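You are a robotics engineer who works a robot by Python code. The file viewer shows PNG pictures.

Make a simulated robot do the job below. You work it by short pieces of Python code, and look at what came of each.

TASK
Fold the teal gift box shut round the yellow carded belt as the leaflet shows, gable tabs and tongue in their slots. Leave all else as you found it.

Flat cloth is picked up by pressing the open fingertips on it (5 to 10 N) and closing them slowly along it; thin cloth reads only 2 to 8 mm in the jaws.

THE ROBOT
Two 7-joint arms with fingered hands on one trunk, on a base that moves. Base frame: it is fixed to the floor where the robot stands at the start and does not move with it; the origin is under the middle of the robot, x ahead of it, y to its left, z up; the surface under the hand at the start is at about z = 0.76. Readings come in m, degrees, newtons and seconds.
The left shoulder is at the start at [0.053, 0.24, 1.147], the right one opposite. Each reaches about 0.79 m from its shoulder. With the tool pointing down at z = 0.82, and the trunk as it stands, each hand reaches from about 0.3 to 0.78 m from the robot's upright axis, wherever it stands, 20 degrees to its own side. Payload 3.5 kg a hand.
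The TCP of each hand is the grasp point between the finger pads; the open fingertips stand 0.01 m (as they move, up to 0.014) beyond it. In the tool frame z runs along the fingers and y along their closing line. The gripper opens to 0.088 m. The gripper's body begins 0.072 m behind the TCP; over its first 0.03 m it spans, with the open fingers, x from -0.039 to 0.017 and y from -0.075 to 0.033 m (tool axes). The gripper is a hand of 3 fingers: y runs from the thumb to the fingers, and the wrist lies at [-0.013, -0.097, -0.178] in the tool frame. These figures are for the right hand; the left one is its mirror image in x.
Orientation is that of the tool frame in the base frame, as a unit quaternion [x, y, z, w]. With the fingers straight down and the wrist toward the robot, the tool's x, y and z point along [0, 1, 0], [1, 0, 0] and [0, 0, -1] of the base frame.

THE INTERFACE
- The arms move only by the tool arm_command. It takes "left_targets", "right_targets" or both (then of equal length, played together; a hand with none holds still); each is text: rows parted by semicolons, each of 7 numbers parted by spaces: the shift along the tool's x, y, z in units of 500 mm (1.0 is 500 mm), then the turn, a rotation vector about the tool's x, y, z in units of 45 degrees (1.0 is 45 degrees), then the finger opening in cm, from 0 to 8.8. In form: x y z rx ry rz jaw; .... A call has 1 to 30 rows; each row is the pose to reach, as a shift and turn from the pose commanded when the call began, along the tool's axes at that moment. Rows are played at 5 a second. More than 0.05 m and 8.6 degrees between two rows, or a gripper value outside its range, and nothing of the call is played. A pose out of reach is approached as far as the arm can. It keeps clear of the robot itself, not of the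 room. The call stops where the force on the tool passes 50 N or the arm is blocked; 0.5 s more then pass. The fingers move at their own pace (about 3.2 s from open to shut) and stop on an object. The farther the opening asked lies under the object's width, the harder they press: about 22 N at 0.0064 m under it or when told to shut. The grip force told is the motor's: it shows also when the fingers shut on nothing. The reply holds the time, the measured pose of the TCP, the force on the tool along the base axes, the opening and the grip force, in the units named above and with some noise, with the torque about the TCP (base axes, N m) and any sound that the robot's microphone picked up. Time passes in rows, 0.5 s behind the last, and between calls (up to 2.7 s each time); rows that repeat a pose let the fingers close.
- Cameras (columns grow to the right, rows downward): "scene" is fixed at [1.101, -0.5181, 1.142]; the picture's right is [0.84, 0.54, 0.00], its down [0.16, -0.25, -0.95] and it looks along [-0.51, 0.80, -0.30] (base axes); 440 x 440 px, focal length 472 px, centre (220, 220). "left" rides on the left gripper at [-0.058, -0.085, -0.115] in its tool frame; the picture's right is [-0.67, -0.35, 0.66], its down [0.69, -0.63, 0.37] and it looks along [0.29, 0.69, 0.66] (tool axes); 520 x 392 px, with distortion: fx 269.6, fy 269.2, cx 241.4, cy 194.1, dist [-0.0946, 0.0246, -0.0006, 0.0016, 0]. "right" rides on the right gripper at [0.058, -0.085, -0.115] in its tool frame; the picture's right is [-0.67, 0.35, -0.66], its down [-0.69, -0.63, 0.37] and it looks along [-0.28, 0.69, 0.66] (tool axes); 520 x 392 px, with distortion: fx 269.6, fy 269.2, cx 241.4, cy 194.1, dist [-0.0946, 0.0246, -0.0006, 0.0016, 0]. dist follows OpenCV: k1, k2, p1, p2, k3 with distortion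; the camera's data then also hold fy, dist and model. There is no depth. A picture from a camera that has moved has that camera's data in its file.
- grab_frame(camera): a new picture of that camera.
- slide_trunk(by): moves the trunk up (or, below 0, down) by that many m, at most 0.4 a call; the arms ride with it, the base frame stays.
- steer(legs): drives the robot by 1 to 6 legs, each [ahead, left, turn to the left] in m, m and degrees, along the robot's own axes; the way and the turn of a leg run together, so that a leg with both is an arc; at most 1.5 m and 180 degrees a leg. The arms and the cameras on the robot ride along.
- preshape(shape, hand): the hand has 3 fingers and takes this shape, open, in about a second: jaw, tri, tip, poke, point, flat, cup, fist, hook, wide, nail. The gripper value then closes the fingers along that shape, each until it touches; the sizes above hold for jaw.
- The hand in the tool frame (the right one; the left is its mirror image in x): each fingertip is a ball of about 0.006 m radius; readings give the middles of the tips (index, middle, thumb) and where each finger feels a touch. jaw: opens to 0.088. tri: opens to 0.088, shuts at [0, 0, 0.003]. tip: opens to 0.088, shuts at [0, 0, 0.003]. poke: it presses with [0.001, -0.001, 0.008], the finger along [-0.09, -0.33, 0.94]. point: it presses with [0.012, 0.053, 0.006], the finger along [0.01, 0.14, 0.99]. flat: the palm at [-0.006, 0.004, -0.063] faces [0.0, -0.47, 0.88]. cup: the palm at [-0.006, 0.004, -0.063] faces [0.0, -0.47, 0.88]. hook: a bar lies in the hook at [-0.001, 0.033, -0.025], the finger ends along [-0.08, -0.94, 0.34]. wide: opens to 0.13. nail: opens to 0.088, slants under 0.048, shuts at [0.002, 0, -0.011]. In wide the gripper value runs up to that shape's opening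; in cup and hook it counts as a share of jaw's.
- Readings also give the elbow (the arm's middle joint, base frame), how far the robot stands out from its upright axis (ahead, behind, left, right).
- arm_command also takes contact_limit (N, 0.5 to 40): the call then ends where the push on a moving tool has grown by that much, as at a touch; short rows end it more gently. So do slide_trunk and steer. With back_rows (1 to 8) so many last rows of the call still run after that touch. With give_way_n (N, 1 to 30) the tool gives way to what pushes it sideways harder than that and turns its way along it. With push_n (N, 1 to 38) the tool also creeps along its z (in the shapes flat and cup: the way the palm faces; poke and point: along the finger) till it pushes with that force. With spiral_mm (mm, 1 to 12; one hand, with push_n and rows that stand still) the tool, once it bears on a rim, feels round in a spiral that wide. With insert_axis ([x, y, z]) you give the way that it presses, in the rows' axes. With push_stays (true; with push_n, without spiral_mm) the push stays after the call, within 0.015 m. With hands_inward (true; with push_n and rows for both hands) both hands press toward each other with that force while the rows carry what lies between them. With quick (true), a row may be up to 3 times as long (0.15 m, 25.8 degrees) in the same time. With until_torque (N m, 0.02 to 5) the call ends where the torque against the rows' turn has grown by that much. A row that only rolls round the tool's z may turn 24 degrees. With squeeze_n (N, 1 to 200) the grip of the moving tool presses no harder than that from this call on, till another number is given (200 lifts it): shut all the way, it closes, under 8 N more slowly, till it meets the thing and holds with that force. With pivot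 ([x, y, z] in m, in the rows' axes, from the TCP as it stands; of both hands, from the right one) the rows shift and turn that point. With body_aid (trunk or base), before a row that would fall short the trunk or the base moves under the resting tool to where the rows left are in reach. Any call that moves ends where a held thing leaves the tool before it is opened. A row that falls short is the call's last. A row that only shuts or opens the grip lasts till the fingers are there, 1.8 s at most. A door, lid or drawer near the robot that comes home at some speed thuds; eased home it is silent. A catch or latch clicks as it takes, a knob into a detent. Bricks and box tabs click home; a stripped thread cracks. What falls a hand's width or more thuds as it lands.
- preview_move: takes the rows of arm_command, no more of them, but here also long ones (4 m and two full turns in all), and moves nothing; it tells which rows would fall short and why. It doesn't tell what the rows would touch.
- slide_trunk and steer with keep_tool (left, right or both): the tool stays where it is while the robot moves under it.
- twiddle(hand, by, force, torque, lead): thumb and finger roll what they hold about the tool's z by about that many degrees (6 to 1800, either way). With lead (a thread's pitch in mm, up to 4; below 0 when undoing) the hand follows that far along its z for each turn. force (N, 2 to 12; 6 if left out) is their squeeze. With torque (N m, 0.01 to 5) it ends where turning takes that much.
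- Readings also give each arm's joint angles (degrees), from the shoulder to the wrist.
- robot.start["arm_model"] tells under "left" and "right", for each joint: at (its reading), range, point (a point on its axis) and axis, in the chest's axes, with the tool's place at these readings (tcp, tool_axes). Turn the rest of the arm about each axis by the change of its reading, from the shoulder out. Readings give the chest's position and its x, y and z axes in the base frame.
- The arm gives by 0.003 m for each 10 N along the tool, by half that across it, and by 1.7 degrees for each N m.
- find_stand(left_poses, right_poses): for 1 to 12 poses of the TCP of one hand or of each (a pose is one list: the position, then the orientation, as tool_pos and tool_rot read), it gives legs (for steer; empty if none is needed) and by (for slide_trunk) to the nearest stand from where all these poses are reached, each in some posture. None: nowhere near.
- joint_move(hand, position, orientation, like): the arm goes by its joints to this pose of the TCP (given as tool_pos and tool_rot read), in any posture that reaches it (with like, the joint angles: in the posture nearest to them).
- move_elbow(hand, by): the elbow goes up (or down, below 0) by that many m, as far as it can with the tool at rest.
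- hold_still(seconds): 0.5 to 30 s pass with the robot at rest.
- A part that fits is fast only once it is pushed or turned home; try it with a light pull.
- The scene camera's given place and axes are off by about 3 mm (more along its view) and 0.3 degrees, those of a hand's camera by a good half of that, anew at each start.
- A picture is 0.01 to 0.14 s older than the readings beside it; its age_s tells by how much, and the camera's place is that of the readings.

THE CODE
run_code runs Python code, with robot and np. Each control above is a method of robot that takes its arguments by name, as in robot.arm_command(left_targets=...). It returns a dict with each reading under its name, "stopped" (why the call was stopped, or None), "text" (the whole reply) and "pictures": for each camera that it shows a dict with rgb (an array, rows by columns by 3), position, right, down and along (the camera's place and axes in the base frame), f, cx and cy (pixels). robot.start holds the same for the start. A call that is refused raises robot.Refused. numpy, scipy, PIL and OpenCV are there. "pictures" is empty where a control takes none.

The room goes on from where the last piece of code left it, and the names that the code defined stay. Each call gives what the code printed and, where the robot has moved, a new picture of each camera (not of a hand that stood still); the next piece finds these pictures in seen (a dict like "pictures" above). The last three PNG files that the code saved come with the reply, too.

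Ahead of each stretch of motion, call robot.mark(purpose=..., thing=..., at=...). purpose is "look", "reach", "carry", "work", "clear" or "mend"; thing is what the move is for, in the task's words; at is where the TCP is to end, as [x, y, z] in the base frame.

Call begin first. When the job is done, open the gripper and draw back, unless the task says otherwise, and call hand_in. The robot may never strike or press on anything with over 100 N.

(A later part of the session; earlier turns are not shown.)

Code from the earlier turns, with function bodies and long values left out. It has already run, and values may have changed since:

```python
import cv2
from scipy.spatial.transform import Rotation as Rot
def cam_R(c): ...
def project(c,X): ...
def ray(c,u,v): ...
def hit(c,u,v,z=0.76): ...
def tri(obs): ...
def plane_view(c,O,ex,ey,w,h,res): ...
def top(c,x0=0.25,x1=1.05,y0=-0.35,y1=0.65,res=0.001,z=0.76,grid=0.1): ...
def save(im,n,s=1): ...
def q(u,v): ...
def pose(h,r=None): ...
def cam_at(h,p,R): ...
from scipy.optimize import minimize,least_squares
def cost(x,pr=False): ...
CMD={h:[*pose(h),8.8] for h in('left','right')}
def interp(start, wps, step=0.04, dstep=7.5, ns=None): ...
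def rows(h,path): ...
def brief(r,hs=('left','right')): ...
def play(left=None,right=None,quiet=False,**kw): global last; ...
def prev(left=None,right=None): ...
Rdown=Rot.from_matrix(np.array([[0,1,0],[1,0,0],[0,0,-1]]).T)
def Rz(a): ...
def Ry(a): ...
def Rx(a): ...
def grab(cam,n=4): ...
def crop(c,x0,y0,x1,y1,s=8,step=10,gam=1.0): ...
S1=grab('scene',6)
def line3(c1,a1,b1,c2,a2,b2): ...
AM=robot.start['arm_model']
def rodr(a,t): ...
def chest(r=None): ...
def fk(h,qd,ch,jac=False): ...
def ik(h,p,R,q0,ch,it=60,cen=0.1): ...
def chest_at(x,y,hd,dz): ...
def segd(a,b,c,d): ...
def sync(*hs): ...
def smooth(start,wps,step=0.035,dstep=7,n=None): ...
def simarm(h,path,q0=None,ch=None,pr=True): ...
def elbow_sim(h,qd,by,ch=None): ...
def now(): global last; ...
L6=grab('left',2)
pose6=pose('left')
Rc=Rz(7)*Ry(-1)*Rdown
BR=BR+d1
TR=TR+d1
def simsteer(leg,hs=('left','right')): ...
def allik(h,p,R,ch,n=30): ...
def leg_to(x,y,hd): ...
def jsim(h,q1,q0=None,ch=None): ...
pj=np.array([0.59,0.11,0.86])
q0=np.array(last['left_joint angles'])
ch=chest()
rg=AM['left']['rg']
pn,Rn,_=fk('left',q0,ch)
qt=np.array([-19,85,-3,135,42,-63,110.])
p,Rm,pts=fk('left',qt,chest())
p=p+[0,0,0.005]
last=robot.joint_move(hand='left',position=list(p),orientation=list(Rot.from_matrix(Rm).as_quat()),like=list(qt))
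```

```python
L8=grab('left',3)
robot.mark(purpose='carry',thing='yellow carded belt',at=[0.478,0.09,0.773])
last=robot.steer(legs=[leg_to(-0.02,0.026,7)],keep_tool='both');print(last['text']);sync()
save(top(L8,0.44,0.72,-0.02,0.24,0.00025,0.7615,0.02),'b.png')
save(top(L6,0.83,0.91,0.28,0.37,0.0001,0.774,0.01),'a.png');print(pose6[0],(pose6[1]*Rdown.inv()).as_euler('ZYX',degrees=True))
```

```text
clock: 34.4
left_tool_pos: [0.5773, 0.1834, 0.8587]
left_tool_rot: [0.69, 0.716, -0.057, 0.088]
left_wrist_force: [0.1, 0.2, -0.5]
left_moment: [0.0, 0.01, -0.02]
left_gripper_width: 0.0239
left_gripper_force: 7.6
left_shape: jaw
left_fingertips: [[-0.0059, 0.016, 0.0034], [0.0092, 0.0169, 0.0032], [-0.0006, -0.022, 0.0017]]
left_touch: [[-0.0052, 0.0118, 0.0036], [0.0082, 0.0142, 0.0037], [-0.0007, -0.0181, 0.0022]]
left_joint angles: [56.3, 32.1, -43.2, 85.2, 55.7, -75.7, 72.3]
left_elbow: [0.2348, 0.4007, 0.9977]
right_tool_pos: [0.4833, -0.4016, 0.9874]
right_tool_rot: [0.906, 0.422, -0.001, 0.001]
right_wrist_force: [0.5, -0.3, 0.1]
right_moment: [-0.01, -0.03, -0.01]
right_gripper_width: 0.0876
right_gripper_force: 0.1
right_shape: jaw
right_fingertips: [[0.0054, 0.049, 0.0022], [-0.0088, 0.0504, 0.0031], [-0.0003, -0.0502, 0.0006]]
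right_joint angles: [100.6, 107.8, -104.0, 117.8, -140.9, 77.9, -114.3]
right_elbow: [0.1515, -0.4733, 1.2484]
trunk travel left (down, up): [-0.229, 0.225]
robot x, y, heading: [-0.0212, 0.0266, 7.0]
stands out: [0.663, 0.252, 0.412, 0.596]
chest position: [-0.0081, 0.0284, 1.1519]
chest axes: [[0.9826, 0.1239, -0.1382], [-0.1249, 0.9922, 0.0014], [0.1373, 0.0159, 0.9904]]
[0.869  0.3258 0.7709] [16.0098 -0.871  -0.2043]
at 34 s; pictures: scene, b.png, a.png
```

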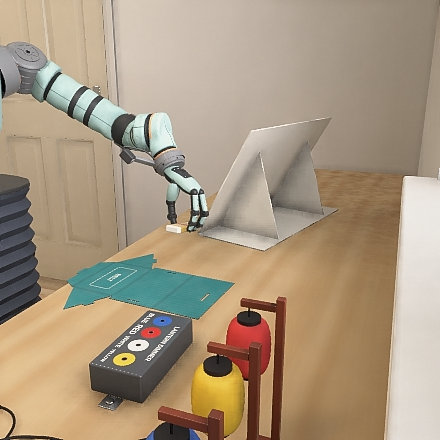

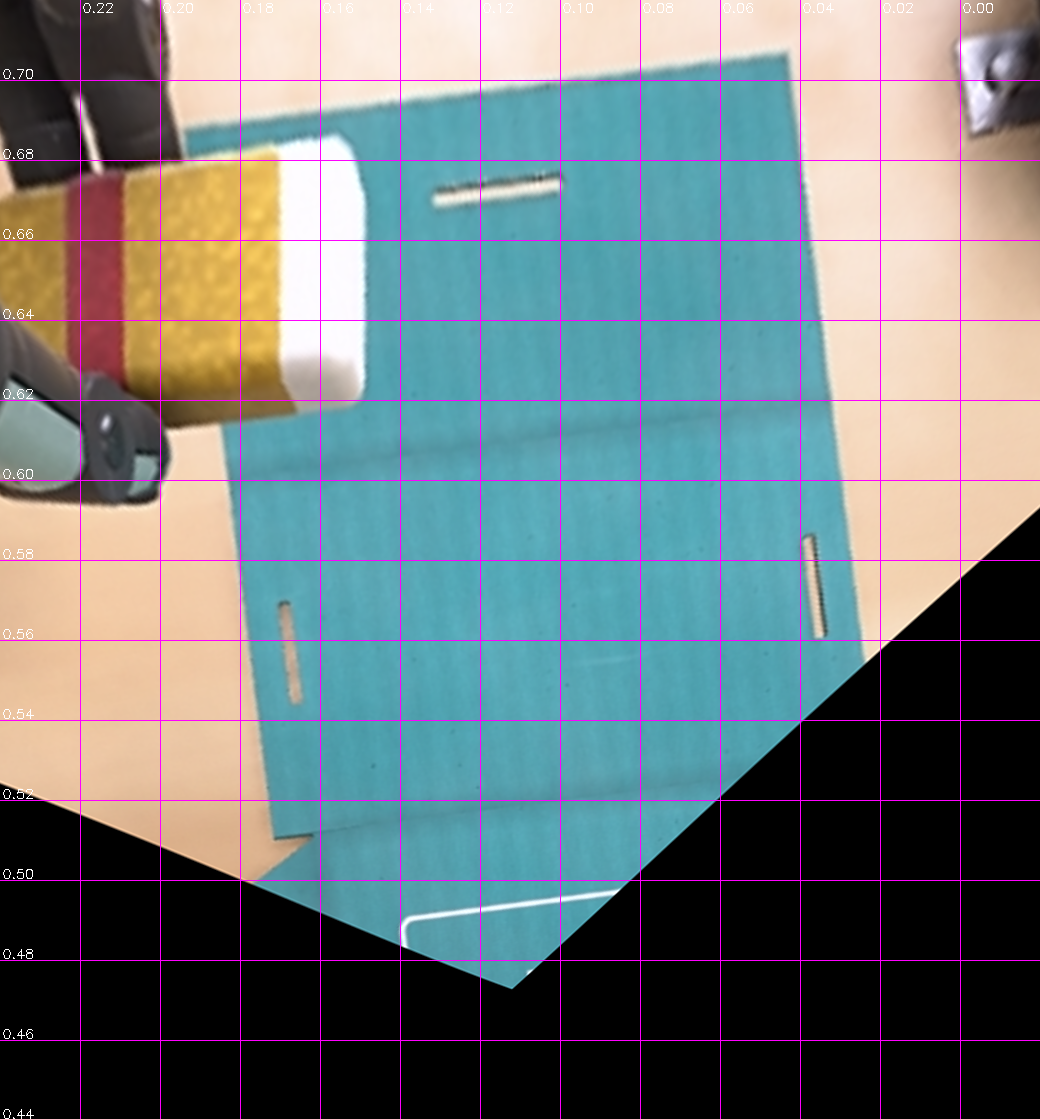

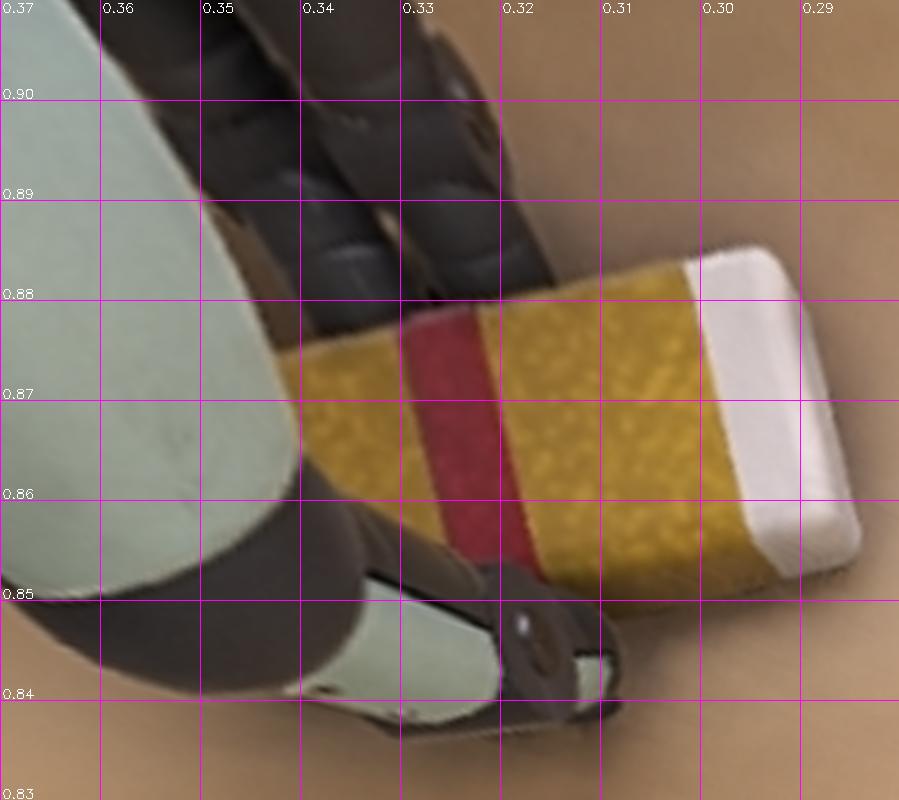

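```python
BOX=dict(o=np.array([0.4756,0.0904,0.760]),yaw=7.16)
def B(u,v,w): return BOX['o']+Rz(BOX['yaw']).apply([u,v,w])
def toB(p): return Rz(-BOX['yaw']).apply(np.asarray(p)-BOX['o'])
def O(yaw=0,tilt=0,lean=0): return Rz(BOX['yaw'])*Rx(lean)*Rz(yaw)*Ry(-tilt)*Rdown
def btop(c,u0,u1,v0,v1,w=0.0015,res=0.00025,grid=0.02):
    Q=Rz(BOX['yaw']);im=plane_view(c,B(u1,v1,w),Q.apply([0,-1,0]),Q.apply([-1,0,0]),v1-v0,u1-u0,res).copy()
    for x in np.arange(np.ceil(u0/grid)*grid,u1,grid):
        r=int(round((u1-x)/res));cv2.line(im,(0,r),(im.shape[1],r),(255,0,255),1);cv2.putText(im,f'{x*1000:.0f}',(2,r-2),0,0.45,(255,255,255),1)
    for y in np.arange(np.ceil(v0/grid)*grid,v1,grid):
        k=int(round((v1-y)/res));cv2.line(im,(k,0),(k,im.shape[0]),(255,0,255),1);cv2.putText(im,f'{y*1000:.0f}',(k+2,12),0,0.45,(255,255,255),1)
    return im
# correct the scene camera on points known from the left camera
pts3=np.array([B(0.2236,-0.0761,.0015),B(0.2236,0.0761,.0015),B(0.0445,0.0761,.0015),B(0.0445,-0.0761,.0015),B(0.1987,0,.001),B(0.0903,-0.066,.001),B(0.0903,0.066,.001),[0.9254,0.2846,0.774]])
pix=np.array([[197.5,318.8],[235,282.5],[153.7,267],[108,298],[204.7,296.6],[133,300],[171.5,272.3],[375.3,288.3]])
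def cfix(c,x):
    c=dict(c);Q=Rot.from_rotvec(x[3:]);c['position']=c['position']+x[:3]
    for k in('right','down','along'): c[k]=Q.apply(c[k])
    return c
XS=least_squares(lambda x:np.r_[(project(cfix(S1,x),pts3)-pix).ravel()/0.4,x[:3]/0.004,x[3:]/0.005],np.zeros(6)).x
print(XS,project(cfix(S1,XS),pts3)-pix)
Sc=cfix(S1,XS)
for n,uv in dict(tipR=(62.5,308.5),tipL=(153,253.3),frR=(73,286),frL=(117.5,262),lipR=(66,280.3),lipL=(100,261.5),tgR=(76,272.7),tgL=(83.5,267.6),tabR1=(83.5,305.2),tabR2=(94,302.3),tabR0=(81,303.5),tabR3=(93.3,300.2),bR=(111,295.2),tabL1=(156.3,258.5),tabL2=(156.3,262.3)).items(): print(n,toB(hit(Sc,*uv,0.7615)))
print('edge',toB(hit(Sc,*q(0,970))),toB(hit(Sc,*q(610,600))))
save(btop(Sc,-0.1,0.1,-0.16,0.16),'a.png')
seq=[(B(0,0,.025),O(45,10)),(B(0,-.125,0),O()),(B(0,-.06,.05),O(0,0,45)),(B(0,-.06,.05),O(70,35)),(B(.21,0,0),O()),(B(-.03,0,.16),O()),(B(0,0,.05),O()),(B(0,0,.05),O(0,0,50)),(B(0.02,0,.06),O(90,30)),(B(-.08,0,0),O(0,80))]
for name,q0 in(('now',last['right_joint angles']),('nat',[7,56,4,126,72,-94,58])):
    print(name);a=CMD['right'];qd=ik('right',a[0],a[1],q0,chest())[0]
    for p,R in seq:
        o=simarm('right',interp(a,[(p,R,0)]),qd,pr=False);qd=o[-1][0];a=(p,R,0);print(toB(p),qd.round(),round(max(x[1] for x in o),4),round(min(x[3] for x in o)),o[-1][2][3])
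```

```text
[-0.0011  0.004   0.0007  0.0026  0.0007 -0.0048] [[ 0.0544  0.0415]
 [-0.2012  0.0642]
 [ 0.8045 -0.2359]
 [-0.1649 -0.5817]
 [ 0.2964  0.1869]
 [-0.3148  0.358 ]
 [-0.1912  0.3505]
 [-0.1897 -0.2144]]
tipR [ 0.0011 -0.1418  0.0015]
tipL [0.0007 0.1386 0.0015]
frR [-0.0436 -0.0659  0.0015]
frL [-0.0396  0.0646  0.0015]
lipR [-0.0732 -0.0519  0.0015]
lipL [-0.0746  0.0512  0.0015]
tgR [-0.0804 -0.0157  0.0015]
tgL [-0.0842  0.0108  0.0015]
tabR1 [ 0.0252 -0.1175  0.0015]
tabR2 [ 0.0345 -0.1014  0.0015]
tabR0 [ 0.0171 -0.1144  0.0015]
tabR3 [ 0.0282 -0.0956  0.0015]
bR [ 0.0442 -0.0667  0.0015]
tabL1 [0.0237 0.1158 0.0015]
tabL2 [0.0351 0.0978 0.0015]
edge [-0.0574 -0.2196  0.    ] [-0.1097  0.5979  0.    ]
now
[0.    0.    0.025] [  70.   39.  -87.   97. -164.   40. -131.] 0.0459 0 [ 0.3521 -0.2762  1.0542]
[ 0.    -0.125  0.   ] [  87.   43. -113.  102. -164.   65.  -84.] 0.0532 0 [ 0.3711 -0.2717  1.1286]
[ 0.   -0.06  0.05] [  48.   50.  -65.  103. -164.   32.  -87.] 0.0451 0 [ 0.2824 -0.3638  1.0032]
[ 0.   -0.06  0.05] [  60.   52.  -82.   89. -164.  -20. -123.] 0.0026 0 [ 0.3134 -0.3533  1.0437]
[ 0.21 -0.    0.  ] [  80.   -4.  -92.    6. -117.   40. -148.] 0.05 1 [ 0.3338 -0.0832  1.0455]
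[-0.03 -0.    0.16] [ 113.   33. -107.  110. -144.   78.  -88.] 0.0069 15 [ 0.37   -0.1803  1.2512]
[0.   0.   0.05] [  99.   25. -112.   95. -153.   71.  -84.] 0.0 11 [ 0.3798 -0.1597  1.166 ]
[0.   0.   0.05] [  45.   40.  -61.   99. -164.   34.  -88.] 0.0633 0 [ 0.2815 -0.3225  0.9673]
[0.02 0.   0.06] [  79.   37. -100.   67. -161.  -45. -105.] 0.0019 0 [ 0.3675 -0.2519  1.0858]
[-0.08 -0.    0.  ] [  -3.  -23.   -9.   59. -164.  -76. -172.] 0.0891 0 [ 0.0212 -0.0883  0.8714]
nat
[0.    0.    0.025] [ 47.  31. -55.  96.  46. -56.  39.] 0.0 16 [ 0.288  -0.278   0.9519]
[ 0.    -0.125  0.   ] [ 34.  29. -41. 102.  37. -91.  80.] 0.0 42 [ 0.2348 -0.2943  0.912 ]
[ 0.   -0.06  0.05] [ 26.  31. -32. 102.  51. -51.  70.] 0.0 40 [ 0.2031 -0.3192  0.9029]
[ 0.   -0.06  0.05] [ 35.  39. -41.  88. 120. -38. -60.] 0.0 42 [ 0.244  -0.3392  0.9418]
[ 0.21 -0.    0.  ] [ 81.  -7. -49.   2.  39. -40.  52.] 0.0371 0 [ 0.3256 -0.0713  1.0404]
[-0.03 -0.    0.16] [  50.    9.  -38.  109.   61. -142.  108.] 0.0061 15 [ 0.2852 -0.1676  0.9382]
[0.   0.   0.05] [  50.   16.  -51.   95.   44. -107.   99.] 0.0 35 [ 0.2896 -0.2024  0.9397]
[0.   0.   0.05] [ 33.  30. -44.  99.  41. -42.  84.] 0.0 42 [ 0.2331 -0.3006  0.9133]
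[0.02 0.   0.06] [  87.   34. -116.   66.   17.   49.   38.] 0.0 31 [ 0.3766 -0.2298  1.1148]
[-0.08 -0.    0.  ] [  3. -11. -32.  60.   2.  79. -60.] 0.0 12 [ 0.047  -0.1345  0.8535]
at 34 s; pictures: a.png
```

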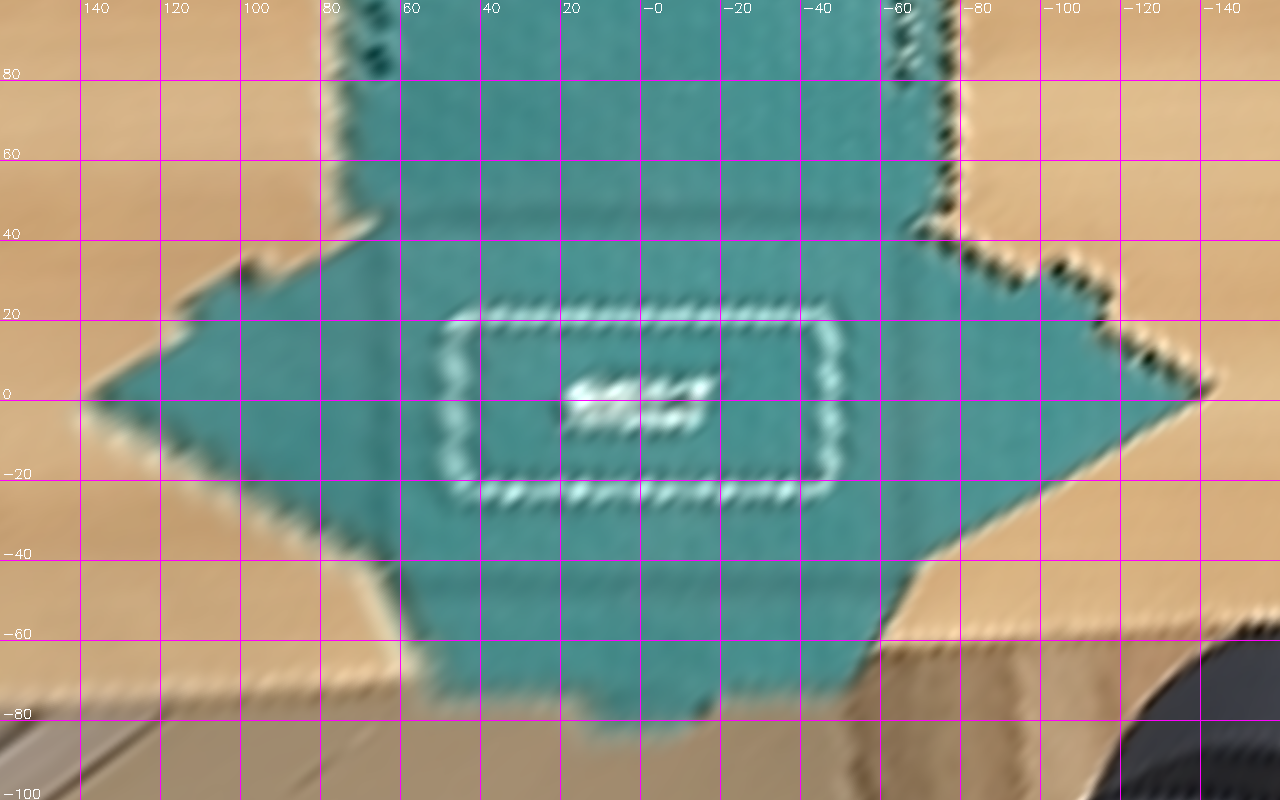

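```python
def check(h,path,mgmin=3):
    o=simarm(h,path,pr=False);e=max(x[1] for x in o);mg=min(x[3] for x in o)
    cl=min(min(segd(x[2][3],x[2][5],BR,TR),segd(x[2][5],p[0],BR,TR)) for x,p in zip(o,path))
    print(f'  sim {h}: err {e:.4f} margin {mg:.0f} leaf {cl:.3f} q',o[-1][0].round(),'elbow',o[-1][2][3].round(3),'min wrist z',round(min(x[2][5][2] for x in o),3))
    return e<0.003 and mg>mgmin and cl>0.08
Rp=O(2,1)
pl=smooth(CMD['left'],[(B(0.012,0.008,0.05),Rp,0),(B(0.0025,0.0017,0.024),Rp,0)],0.022)
if check('left',pl):
    r=play(left=pl)
    L9=grab('left',3)
    save(btop(L9,-0.1,0.1,-0.16,0.08),'a.png')
    r=play(left=interp(CMD['left'],[(B(0.0025,0.0017,0.0105),Rp,0)],0.002),contact_limit=2.5)
    L10=grab('left',2)
    save(btop(L10,-0.06,0.06,-0.08,0.08,0.0155,0.0002),'b.png')
qn=ik('right',B(-0.02,-0.2,0.2),O(30),[30,50,-25,120,60,-85,60],chest())[0];print(qn.round(),jsim('right',qn))
```

```text
sim left: err 0.0000 margin 41 leaf 0.204 q [  50.   18.  -56.   92.   41. -102.  102.] elbow [0.224 0.331 0.943] min wrist z 0.96
t 37.0 stopped: None
  left [0.4784 0.0934 0.7848] err [0.5 1.  0.8] roterr 0.3 F [-0.9, 0.4, -0.3] M [-0.03, 0.03, -0.01] w 0.0236 g 7.4
   left_touch [[-0.0055, 0.012, 0.004], [0.0093, 0.0129, 0.0038], [-0.0001, -0.018, 0.0017]]
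   left joints allow a turn about the tool's z of [150.0, -60.0]
t 38.7 stopped: None
  left [0.4775 0.0954 0.7724] err [-0.4  3.   1.9] roterr 0.3 F [-0.3, -0.2, 0.1] M [0.02, -0.01, 0.02] w 0.0236 g 8.3
   left_touch [[-0.0048, 0.0126, 0.0044], [0.0093, 0.0123, 0.0026], [0.0004, -0.0176, 0.0021]]
   left joints allow a turn about the tool's z of [150.0, -60.0]
[ 46.  62. -29. 121.  87. -88.  53.] (array([ 0.48 , -0.404,  0.96 ]), array([ 0.603, -0.068,  1.155]), np.float64(0.463), np.float64(0.719))
at 39 s; pictures: scene, left, a.png, b.png
```

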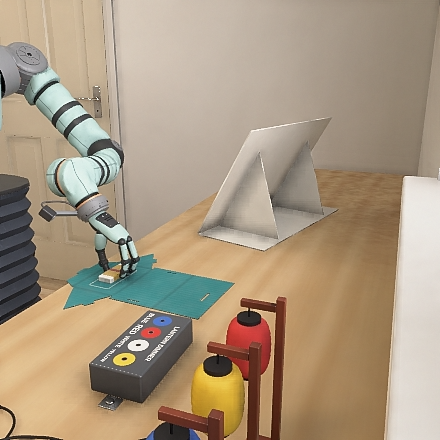

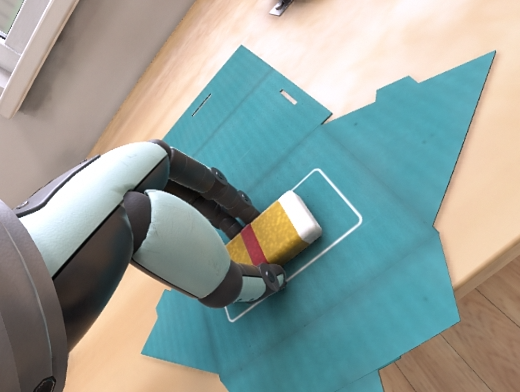

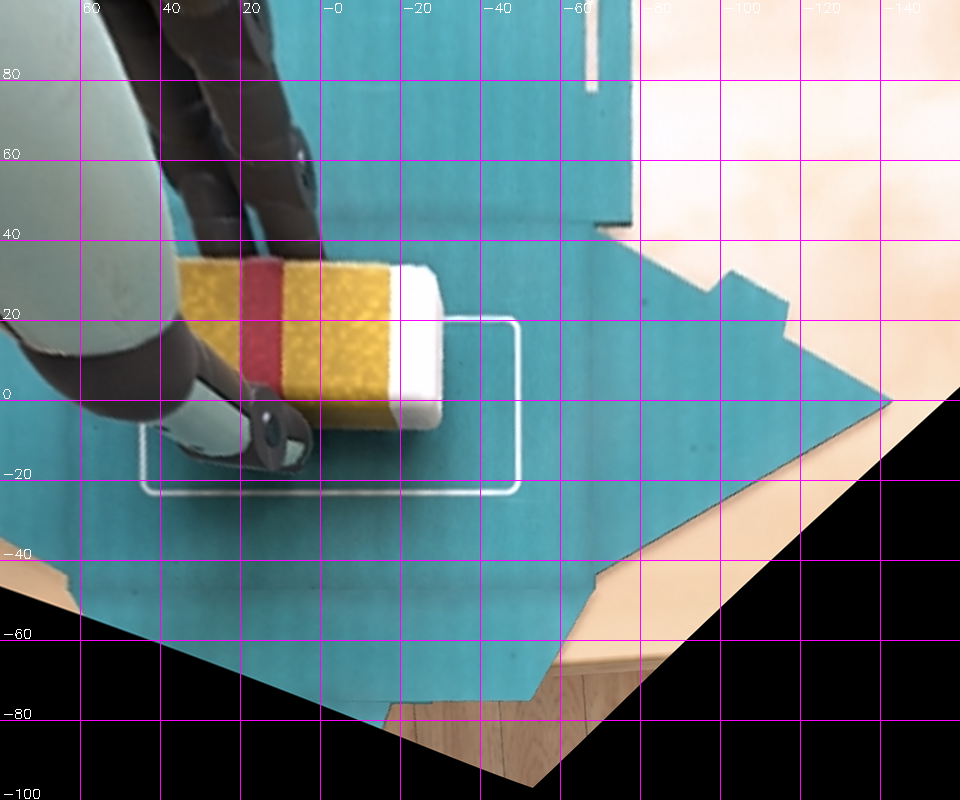

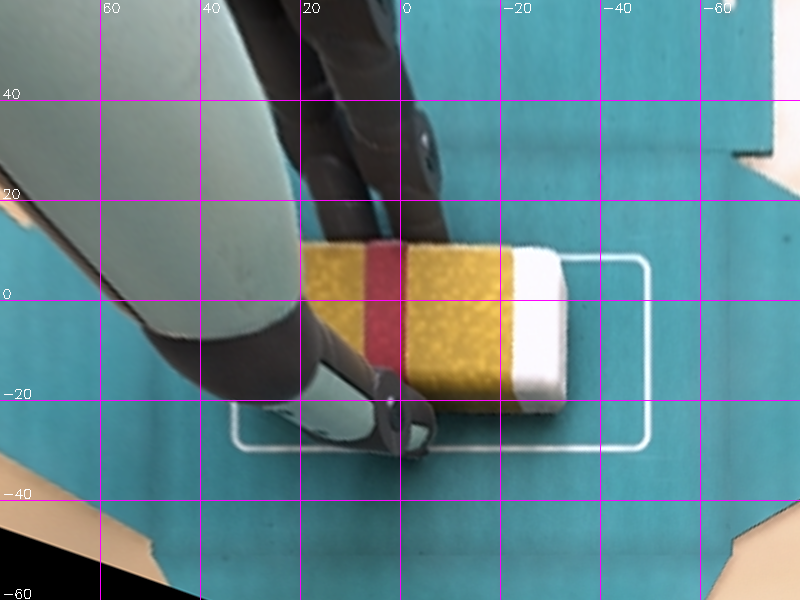

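```python
BOX['o']=B(-0.0007,-0.001,0)
p=CMD['left'][0]
r=play(left=[(p+[0.0005,-0.0015,-0.0008],Rp,0)])
robot.mark(purpose='clear',thing='yellow carded belt',at=list(B(0,0.12,0.05)))
p=CMD['left'][0]
r=play(left=[(p,Rp,4.2)])
print(r['text'])
```

```text
t 39.2 stopped: None
  left [0.4786 0.0938 0.7708] err [0.2 2.9 1.1] roterr 0.3 F [-0.5, 1.2, 4.4] M [-0.01, 0.06, 0.0] w 0.0236 g 8.0
   left_touch [[-0.0059, 0.013, 0.0051], [0.0086, 0.0131, 0.0019], [-0.0001, -0.0207, 0.0045]]
   left joints allow a turn about the tool's z of [150.0, -60.0]
t 41.5 stopped: None
  left [0.4787 0.0934 0.7709] err [0.3 2.5 1.2] roterr 0.3 F [-0.1, 0.2, -0.4] M [0.01, 0.01, 0.02] w 0.0465 g 8.1
   left_mean force [0.27, -0.01, 1.65]
   right_mean force [-0.15, -0.01, -0.01]
   left joints allow a turn about the tool's z of [150.0, -60.0]
clock: 41.5
left_tool_pos: [0.4787, 0.0934, 0.7709]
left_tool_rot: [0.649, 0.76, 0.008, 0.007]
left_wrist_force: [-0.1, 0.2, -0.4]
left_mean force: [0.27, -0.01, 1.65]
left_moment: [0.01, 0.01, 0.02]
left_gripper_width: 0.0465
left_gripper_force: 8.1
left_shape: jaw
left_fingertips: [[-0.0048, 0.0277, 0.0035], [0.0092, 0.0268, 0.0032], [0.0003, -0.0327, 0.0021]]
left_joint angles: [49.3, 17.7, -57.1, 91.4, 38.7, -100.0, 101.8]
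left_elbow: [0.2191, 0.3345, 0.9412]
right_tool_pos: [0.4836, -0.401, 0.9879]
right_tool_rot: [0.906, 0.422, -0.001, 0.001]
right_wrist_force: [-0.4, -0.8, 0.3]
right_mean force: [-0.15, -0.01, -0.01]
right_moment: [-0.01, -0.01, -0.01]
right_gripper_width: 0.0876
right_gripper_force: 0.0
right_shape: jaw
right_fingertips: [[0.0054, 0.049, 0.0022], [-0.0088, 0.0504, 0.0031], [-0.0003, -0.0502, 0.0006]]
right_joint angles: [100.6, 107.6, -104.0, 117.7, -141.0, 78.0, -114.2]
right_elbow: [0.1518, -0.4739, 1.2506]
left joints allow a turn about the tool's z of: [150.0, -60.0]
trunk travel left (down, up): [-0.229, 0.225]
robot x, y, heading: [-0.0212, 0.0266, 7.0]
stands out: [0.558, 0.252, 0.336, 0.596]
chest position: [-0.0091, 0.0274, 1.1526]
chest axes: [[0.9828, 0.1238, -0.1373], [-0.1248, 0.9922, 0.0015], [0.1364, 0.0157, 0.9905]]
at 42 s; pictures: scene, left
```

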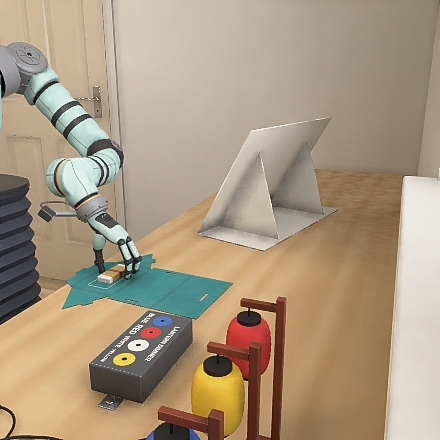

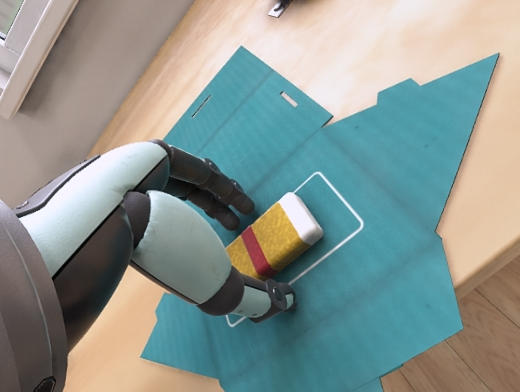

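```python
sync()
robot.mark(purpose='reach',thing='left gable of the teal gift box',at=list(B(0,0.125,0.0)))
pl=smooth(CMD['left'],[(B(0.003,0.006,0.038),O(),4.6),(B(0.001,0.125,0.03),O(),4.6)],0.025)
if check('left',pl):
    r=play(left=pl)
    last=robot.preshape(shape='nail',hand='left');print(last['left_fingertips'],last['left_gripper_width'],last['left_tool_pos'])
    CMD['left'][2]=8.8
    robot.mark(purpose='reach',thing='floor panel of the teal gift box',at=list(B(0,-0.025,0.01)))
    pj=B(-0.02,-0.2,0.2);Rj=O(30)
    try:
        last=robot.joint_move(hand='right',position=list(pj),orientation=list(Rj.as_quat()),like=list(qn));CMD['right'][:2]=pj,Rj;brief(last);print(last['right_joint angles'])
    except robot.Refused as e: print(e)
```

```text
sim left: err 0.0000 margin 38 leaf 0.177 q [ 43.  38. -51. 106.  46. -93.  91.] elbow [0.178 0.434 0.961] min wrist z 0.968
t 43.2 stopped: None
  left [0.4616 0.2136 0.7876] err [ 1.2  0.1 -2.4] roterr 0.4 F [-0.8, 0.5, -0.4] M [-0.04, -0.03, 0.0] w 0.0451 g 0.0
   left joints allow a turn about the tool's z of [290.0, -90.0]
[[0.0002, 0.0493, 0.0019], [0.0069, -0.0031, -0.0381], [0.0003, -0.0494, 0.0009]] 0.0772 [0.4627, 0.212, 0.787]
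t 48.9 stopped: None
  left [0.4627 0.2124 0.787 ] err [ 2.3 -1.1 -3. ] roterr 0.3 F [0.1, 0.0, 0.0] M [0.04, 0.02, -0.04] w 0.0773 g 0.1
  right [ 0.4798 -0.112   0.9595] err [-0.3 -0.4 -0.5] roterr 0.1 F [0.8, 0.7, 0.3] M [0.0, -0.03, 0.0] w 0.0877 g 0.1
[46.2, 64.6, -30.2, 122.1, 87.2, -86.3, 53.1]
at 49 s; pictures: scene, right, left
```

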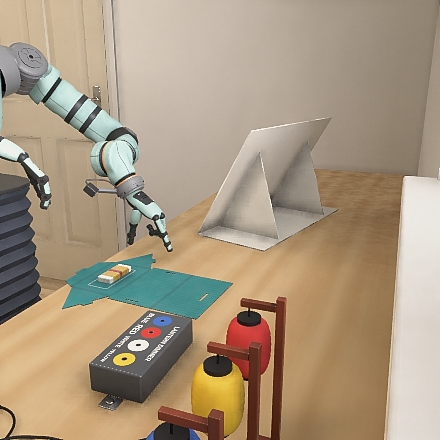

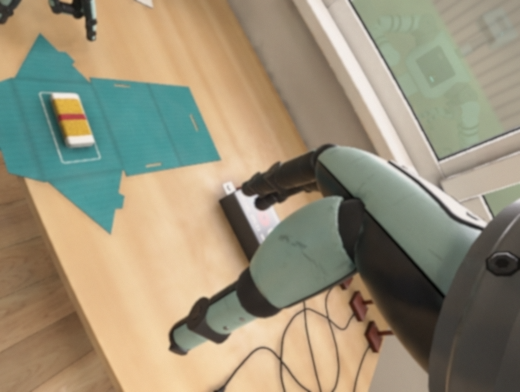

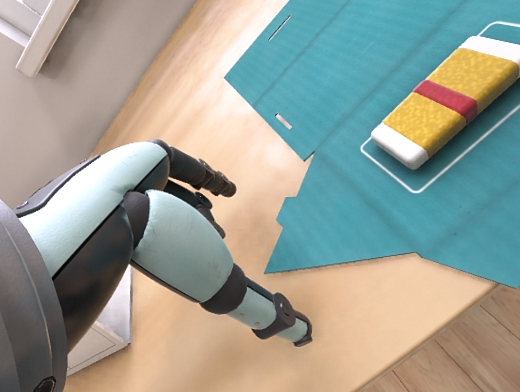

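```python
L11=grab('left',3);R11=grab('right',3)
save(btop(L11,-0.09,0.13,-0.05,0.17,res=0.0002),'a.png')
save(btop(R11,-0.1,0.24,-0.16,0.16,res=0.0003),'b.png')
```

```text
at 53 s; pictures: a.png, b.png
```

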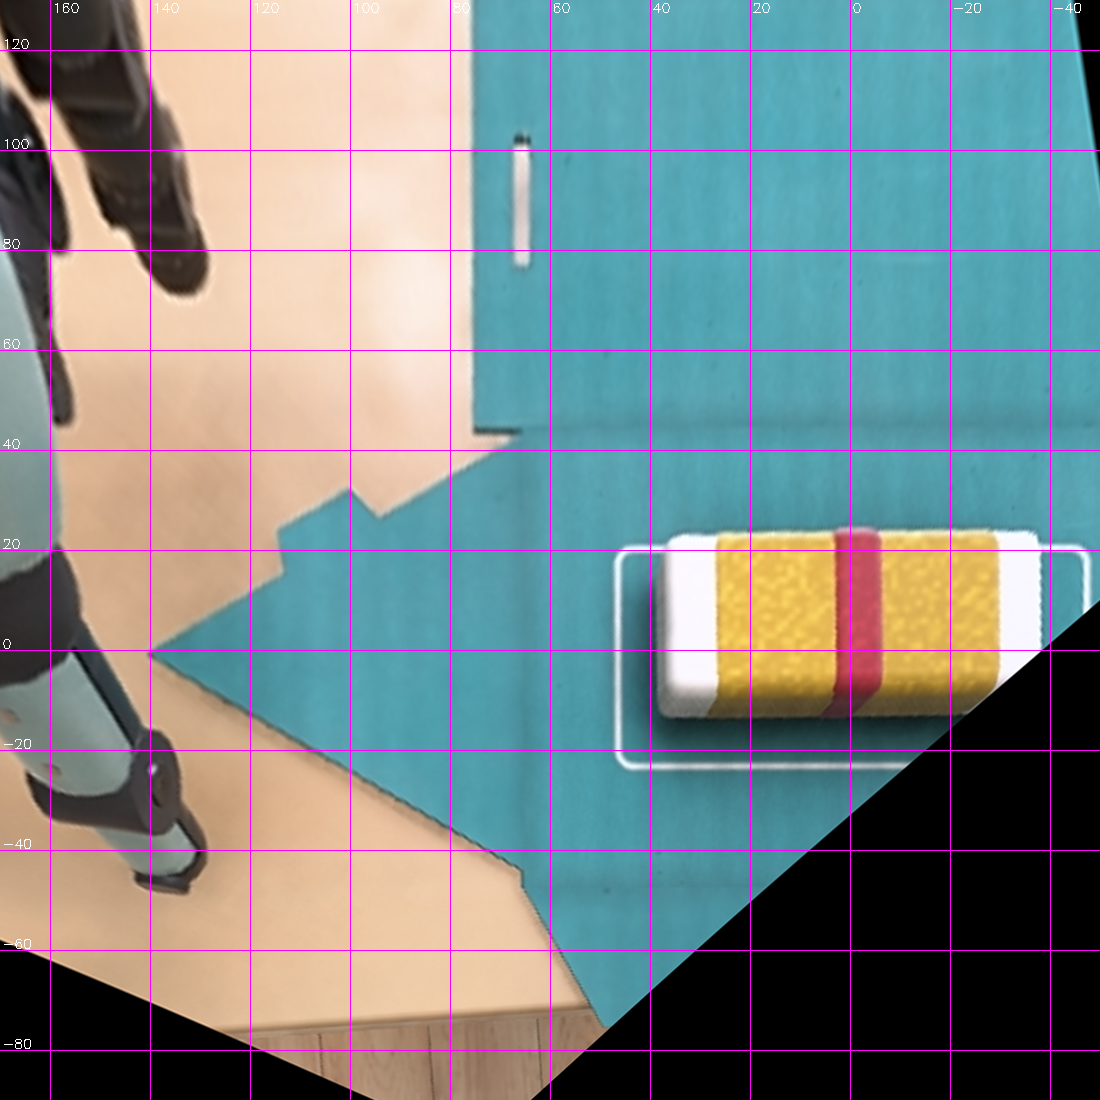

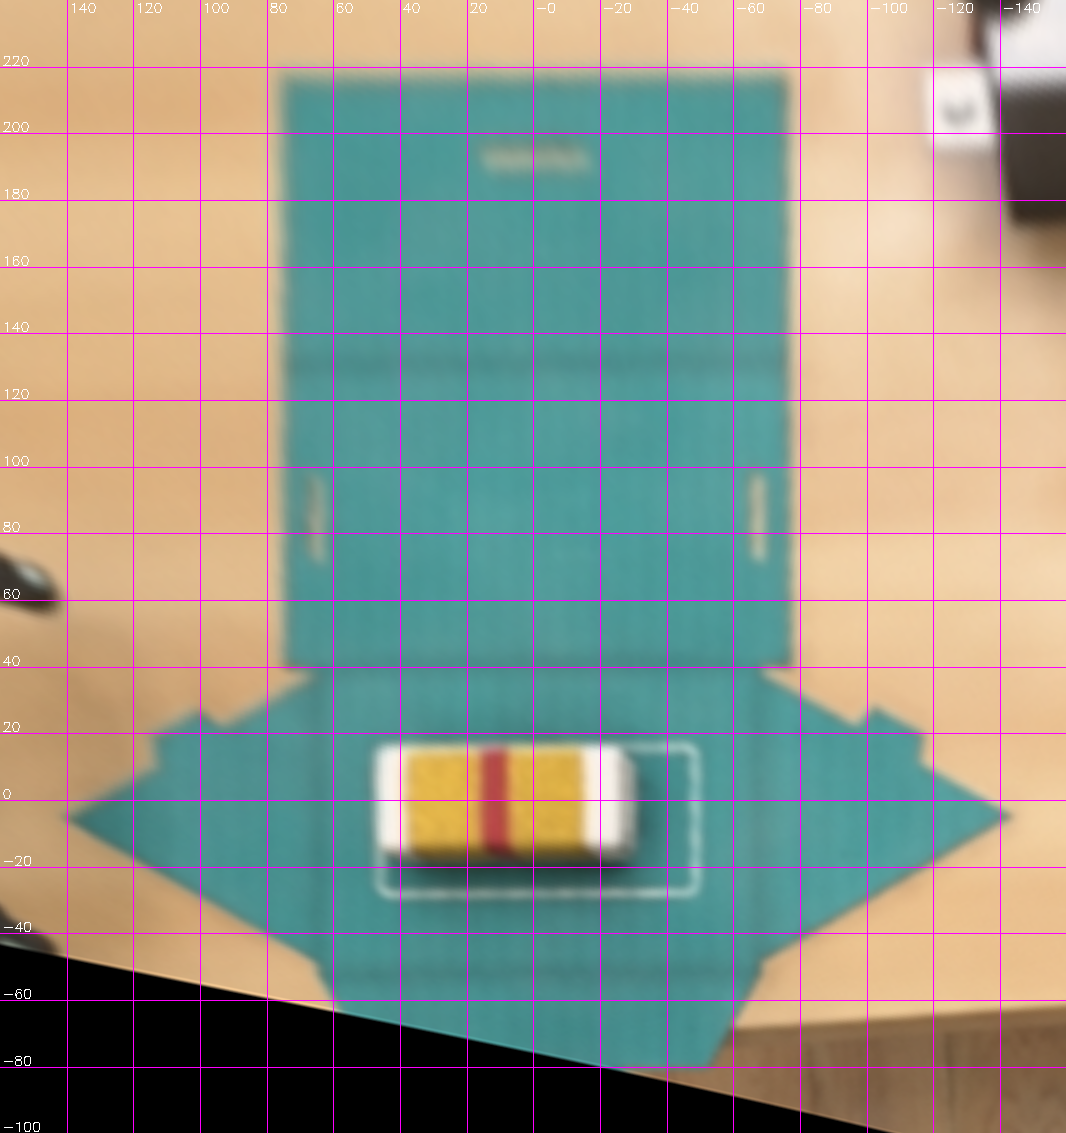

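```python
def tips(h,r=None):
    r=r or last;p,R=pose(h,r);return np.array([toB(p+R.apply(t)) for t in r[h+'_fingertips']])
def touches(h,r=None):
    r=r or last;p,R=pose(h,r);return [None if t is None else (toB(p+R.apply(t))*1000).round(1).tolist() for t in r.get(h+'_touch',[None]*3)]
def brief(r,hs=('left','right')):
    print('t',r['clock'],'stopped:',r['stopped'])
    Q=Rz(-BOX['yaw'])
    for h in hs:
        p,R=pose(h,r);F=r.get(h+'_mean force',r[h+'_wrist_force'])
        print(' ',h,'B',(toB(p)*1000).round(1),'err',np.round(Q.apply(p-CMD[h][0])*1000,1),'rot',np.round(np.degrees((R*CMD[h][1].inv()).magnitude()),1),'F',Q.apply(F).round(1),'w',r[h+'_gripper_width'],'g',r[h+'_gripper_force'],'q',np.round(r[h+'_joint angles']))
        print('     tips',(tips(h,r)*1000).round(1).tolist(),'touch',touches(h,r))
    for k in r:
        if k not in robot.start and not k.endswith(('_touch','mean force','z of')) and not k.startswith('stopped'): print('  *',k,r[k])
sync('left')
Rh=O(45,-0.6)
pr=smooth(CMD['right'],[(B(-0.003,-0.04,0.06),Rh,7.8),(B(0,-0.022,0.021),Rh,7.8)],0.03)
pl=interp(CMD['left'],[(B(0,0.123,0.016),O(),3.6)],ns=[len(pr)])
if check('right',pr) and check('left',pl):
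    r=play(left=pl,right=pr)
    if not r['stopped']:
        robot.mark(purpose='work',thing='floor panel of the teal gift box',at=list(B(0,-0.022,0.01)))
        r=play(right=interp(CMD['right'],[(B(0,-0.022,0.006),Rh,7.8)],0.002),contact_limit=7)
print(r['left_fingertips'])
save(crop(grab('left',2),150,130,350,350,5,20),'a.png')
```

```text
sim right: err 0.0000 margin 24 leaf 0.322 q [ 47.  29. -50.  93.  58. -70.  35.] elbow [ 0.291 -0.267  0.953] min wrist z 0.96
  sim left: err 0.0000 margin 39 leaf 0.178 q [ 42.  37. -52. 104.  43. -91.  91.] elbow [0.176 0.431 0.955] min wrist z 0.954
t 57.5 stopped: None
  left B [ -3.9 121.1  18.1] err [-3.9 -1.9  2.1] rot 0.3 F [ 0.1 -0.2 -0.7] w 0.0356 g 0.1 q [ 42.  37. -52. 106.  44. -93.  92.]
     tips [[20.0, 119.6, 29.5], [-7.3, 128.2, 57.9], [-27.3, 120.4, 30.0]] touch [None, None, None]
  right B [  0.3 -23.   20.7] err [ 0.3 -1.  -0.3] rot 0.2 F [0.3 0.3 0.6] w 0.0768 g 0.1 q [ 48.  30. -51.  94.  59. -70.  36.]
     tips [[29.0, 12.7, 17.1], [37.8, 2.3, 17.5], [-32.5, -55.3, 18.6]] touch [None, None, None]
t 59.8 stopped: stopped in row 8 (right hand): the force on the tool changed by as much as was asked; the commanded pose now lies on the row's line, as far along as the tool got
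  right B [  2.  -20.4  10.8] err [2.  1.6 4.8] rot 0.7 F [ 0.4 -0.1  3. ] w 0.0768 g 0.1 q [ 47.  29. -51.  93.  57. -68.  34.]
     tips [[30.7, 15.4, 7.8], [39.5, 5.0, 8.2], [-30.7, -52.8, 8.1]] touch [None, [40.6, 7.5, 1.4], None]
[[-0.0015, 0.0239, -0.0113], [0.0071, -0.0033, -0.0398], [-0.0007, -0.0234, -0.012]]
at 60 s; pictures: scene, right, left, a.png
```

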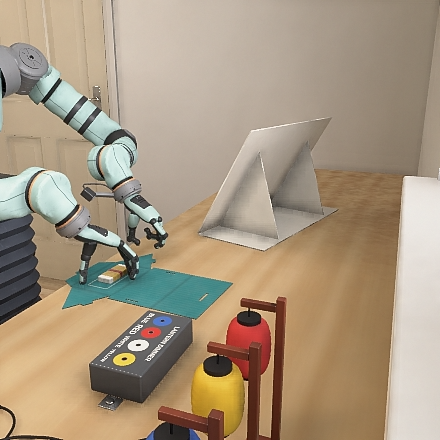

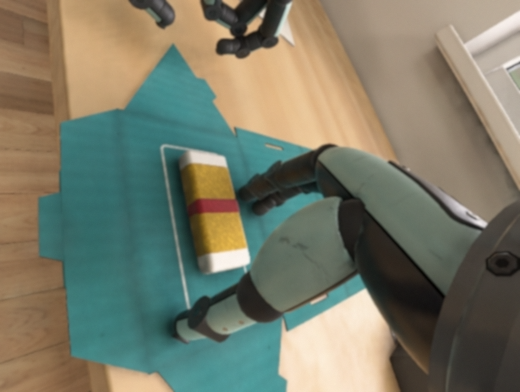

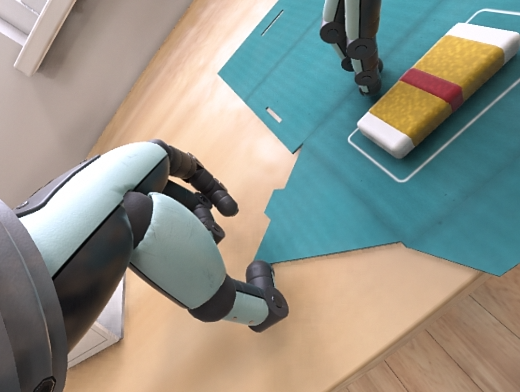

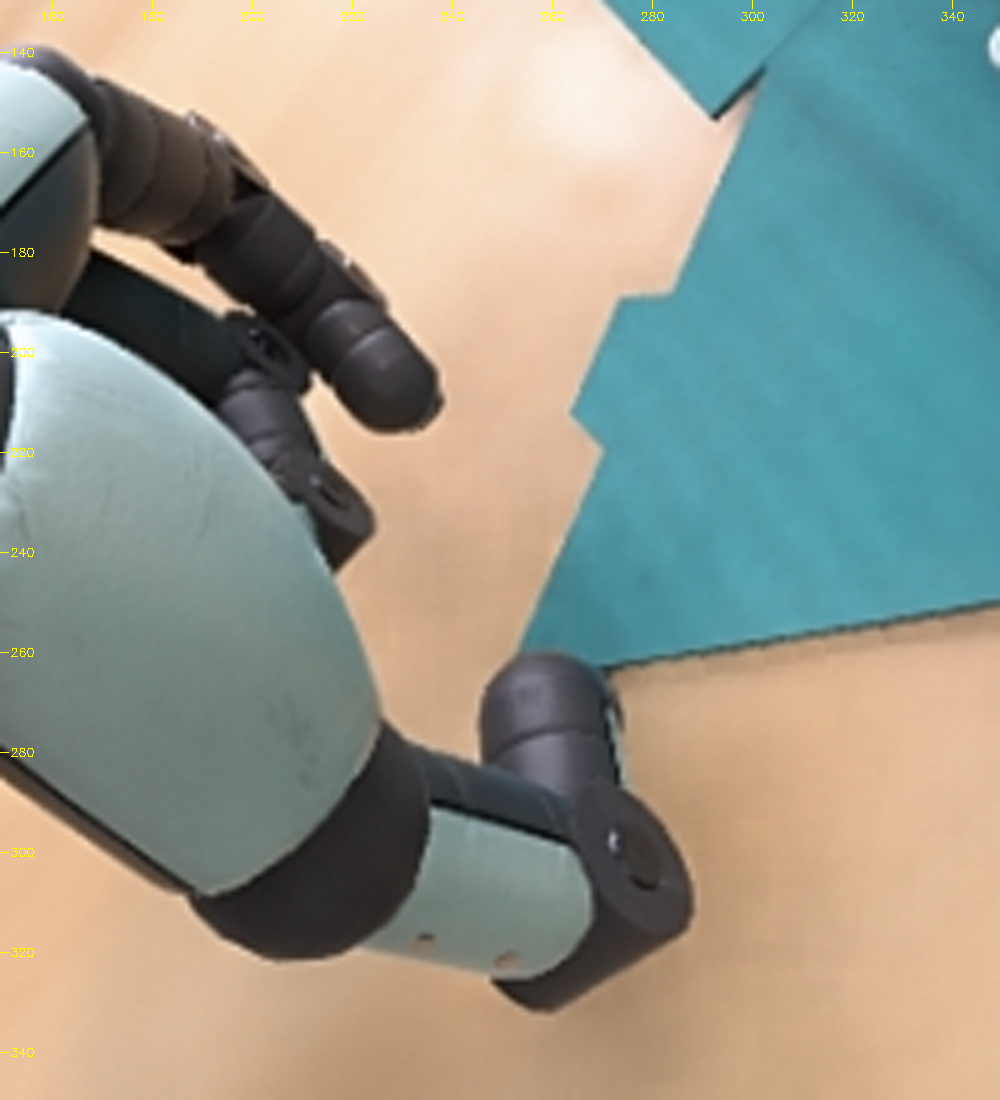

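```python
r=play(right=[tuple(CMD['right'])]*3,push_n=8,push_stays=True)
robot.mark(purpose='reach',thing='left gable of the teal gift box',at=list(B(0,0.123,-0.003)))
r=play(left=interp(CMD['left'],[(B(0.0015,0.1245,0.003),O(),3.6),(B(0.0015,0.1245,-0.009),O(),3.6)],ns=[3,8]),contact_limit=3)
brief(r,('right',))
```

```text
t 60.5 stopped: None
  right B [  2.3 -20.3  10.3] err [ 0.2  0.2 -0.5] rot 0.3 F [-0.6 -0.3  5.5] w 0.0764 g 0.1 q [ 47.  29. -51.  93.  57. -67.  34.]
     tips [[31.0, 15.5, 7.5], [39.8, 5.2, 7.9], [-30.5, -52.5, 7.4]] touch [None, [40.3, 6.2, -0.1], None]
  * right_still pressing with 8
t 63.3 stopped: None
  left B [ -0.9 122.9  -4.5] err [-2.4 -1.6  4.5] rot 0.3 F [ 1.  -0.1  2.5] w 0.0365 g 0.0 q [ 41.  36. -53. 102.  40. -88.  91.]
     tips [[22.9, 121.3, 6.9], [-4.4, 130.0, 35.3], [-24.4, 122.2, 7.4]] touch [[21.5, 118.6, -0.4], None, None]
  * right_still pressing with 8
t 63.3 stopped: None
  right B [  2.1 -20.1  10.5] err [-0.2  0.1  0.2] rot 0.6 F [-1.  -1.1  9.5] w 0.0764 g 0.1 q [ 47.  29. -51.  92.  57. -68.  34.]
     tips [[30.8, 15.6, 7.3], [39.6, 5.3, 7.7], [-30.7, -52.4, 8.0]] touch [None, [40.0, 6.4, 0.4], None]
  * right_still pressing with 8
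at 63 s; pictures: scene, left
```

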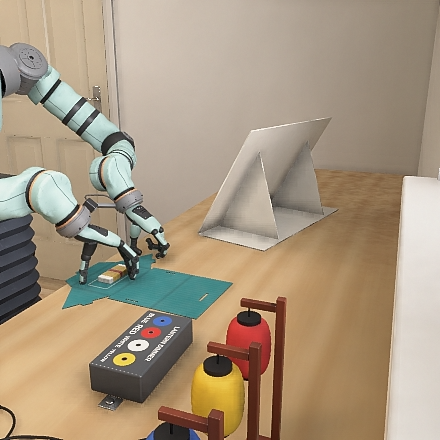

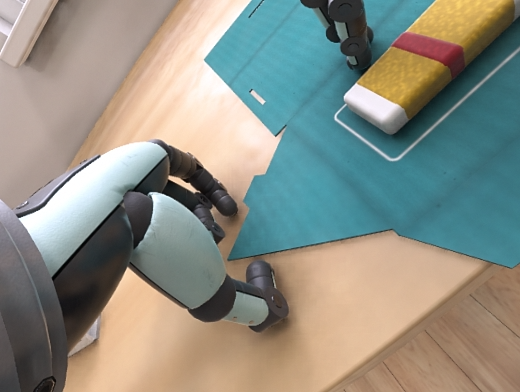

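```python
robot.mark(purpose='work',thing='left gable of the teal gift box',at=list(B(0,0.105,0.038)))
r=play(left=[(CMD['left'][0],CMD['left'][1],0)]*2,push_n=3,squeeze_n=4)
print(r['left_fingertips'])
save(np.hstack([crop(grab('left',2),190,170,330,330,5,20),crop(grab('right',2),120,0,260,160,5,20)]),'a.png')
```

```text
t 65.0 stopped: None
  left B [ -0.9 122.7  -4.2] err [-2.4 -1.8  4.8] rot 0.3 F [0.9 0.7 3.4] w 0.0186 g 3.9 q [ 41.  36. -53. 102.  40. -88.  91.]
     tips [[13.7, 120.7, 5.5], [-4.2, 129.9, 41.0], [-17.3, 120.9, 6.8]] touch [[11.3, 118.0, 0.5], None, [-15.4, 117.8, 1.0]]
  * right_still pressing with 8
[[-0.002, 0.0147, -0.0096], [0.0072, -0.003, -0.0452], [-0.0018, -0.0163, -0.0111]]
at 65 s; pictures: scene, left, a.png
```

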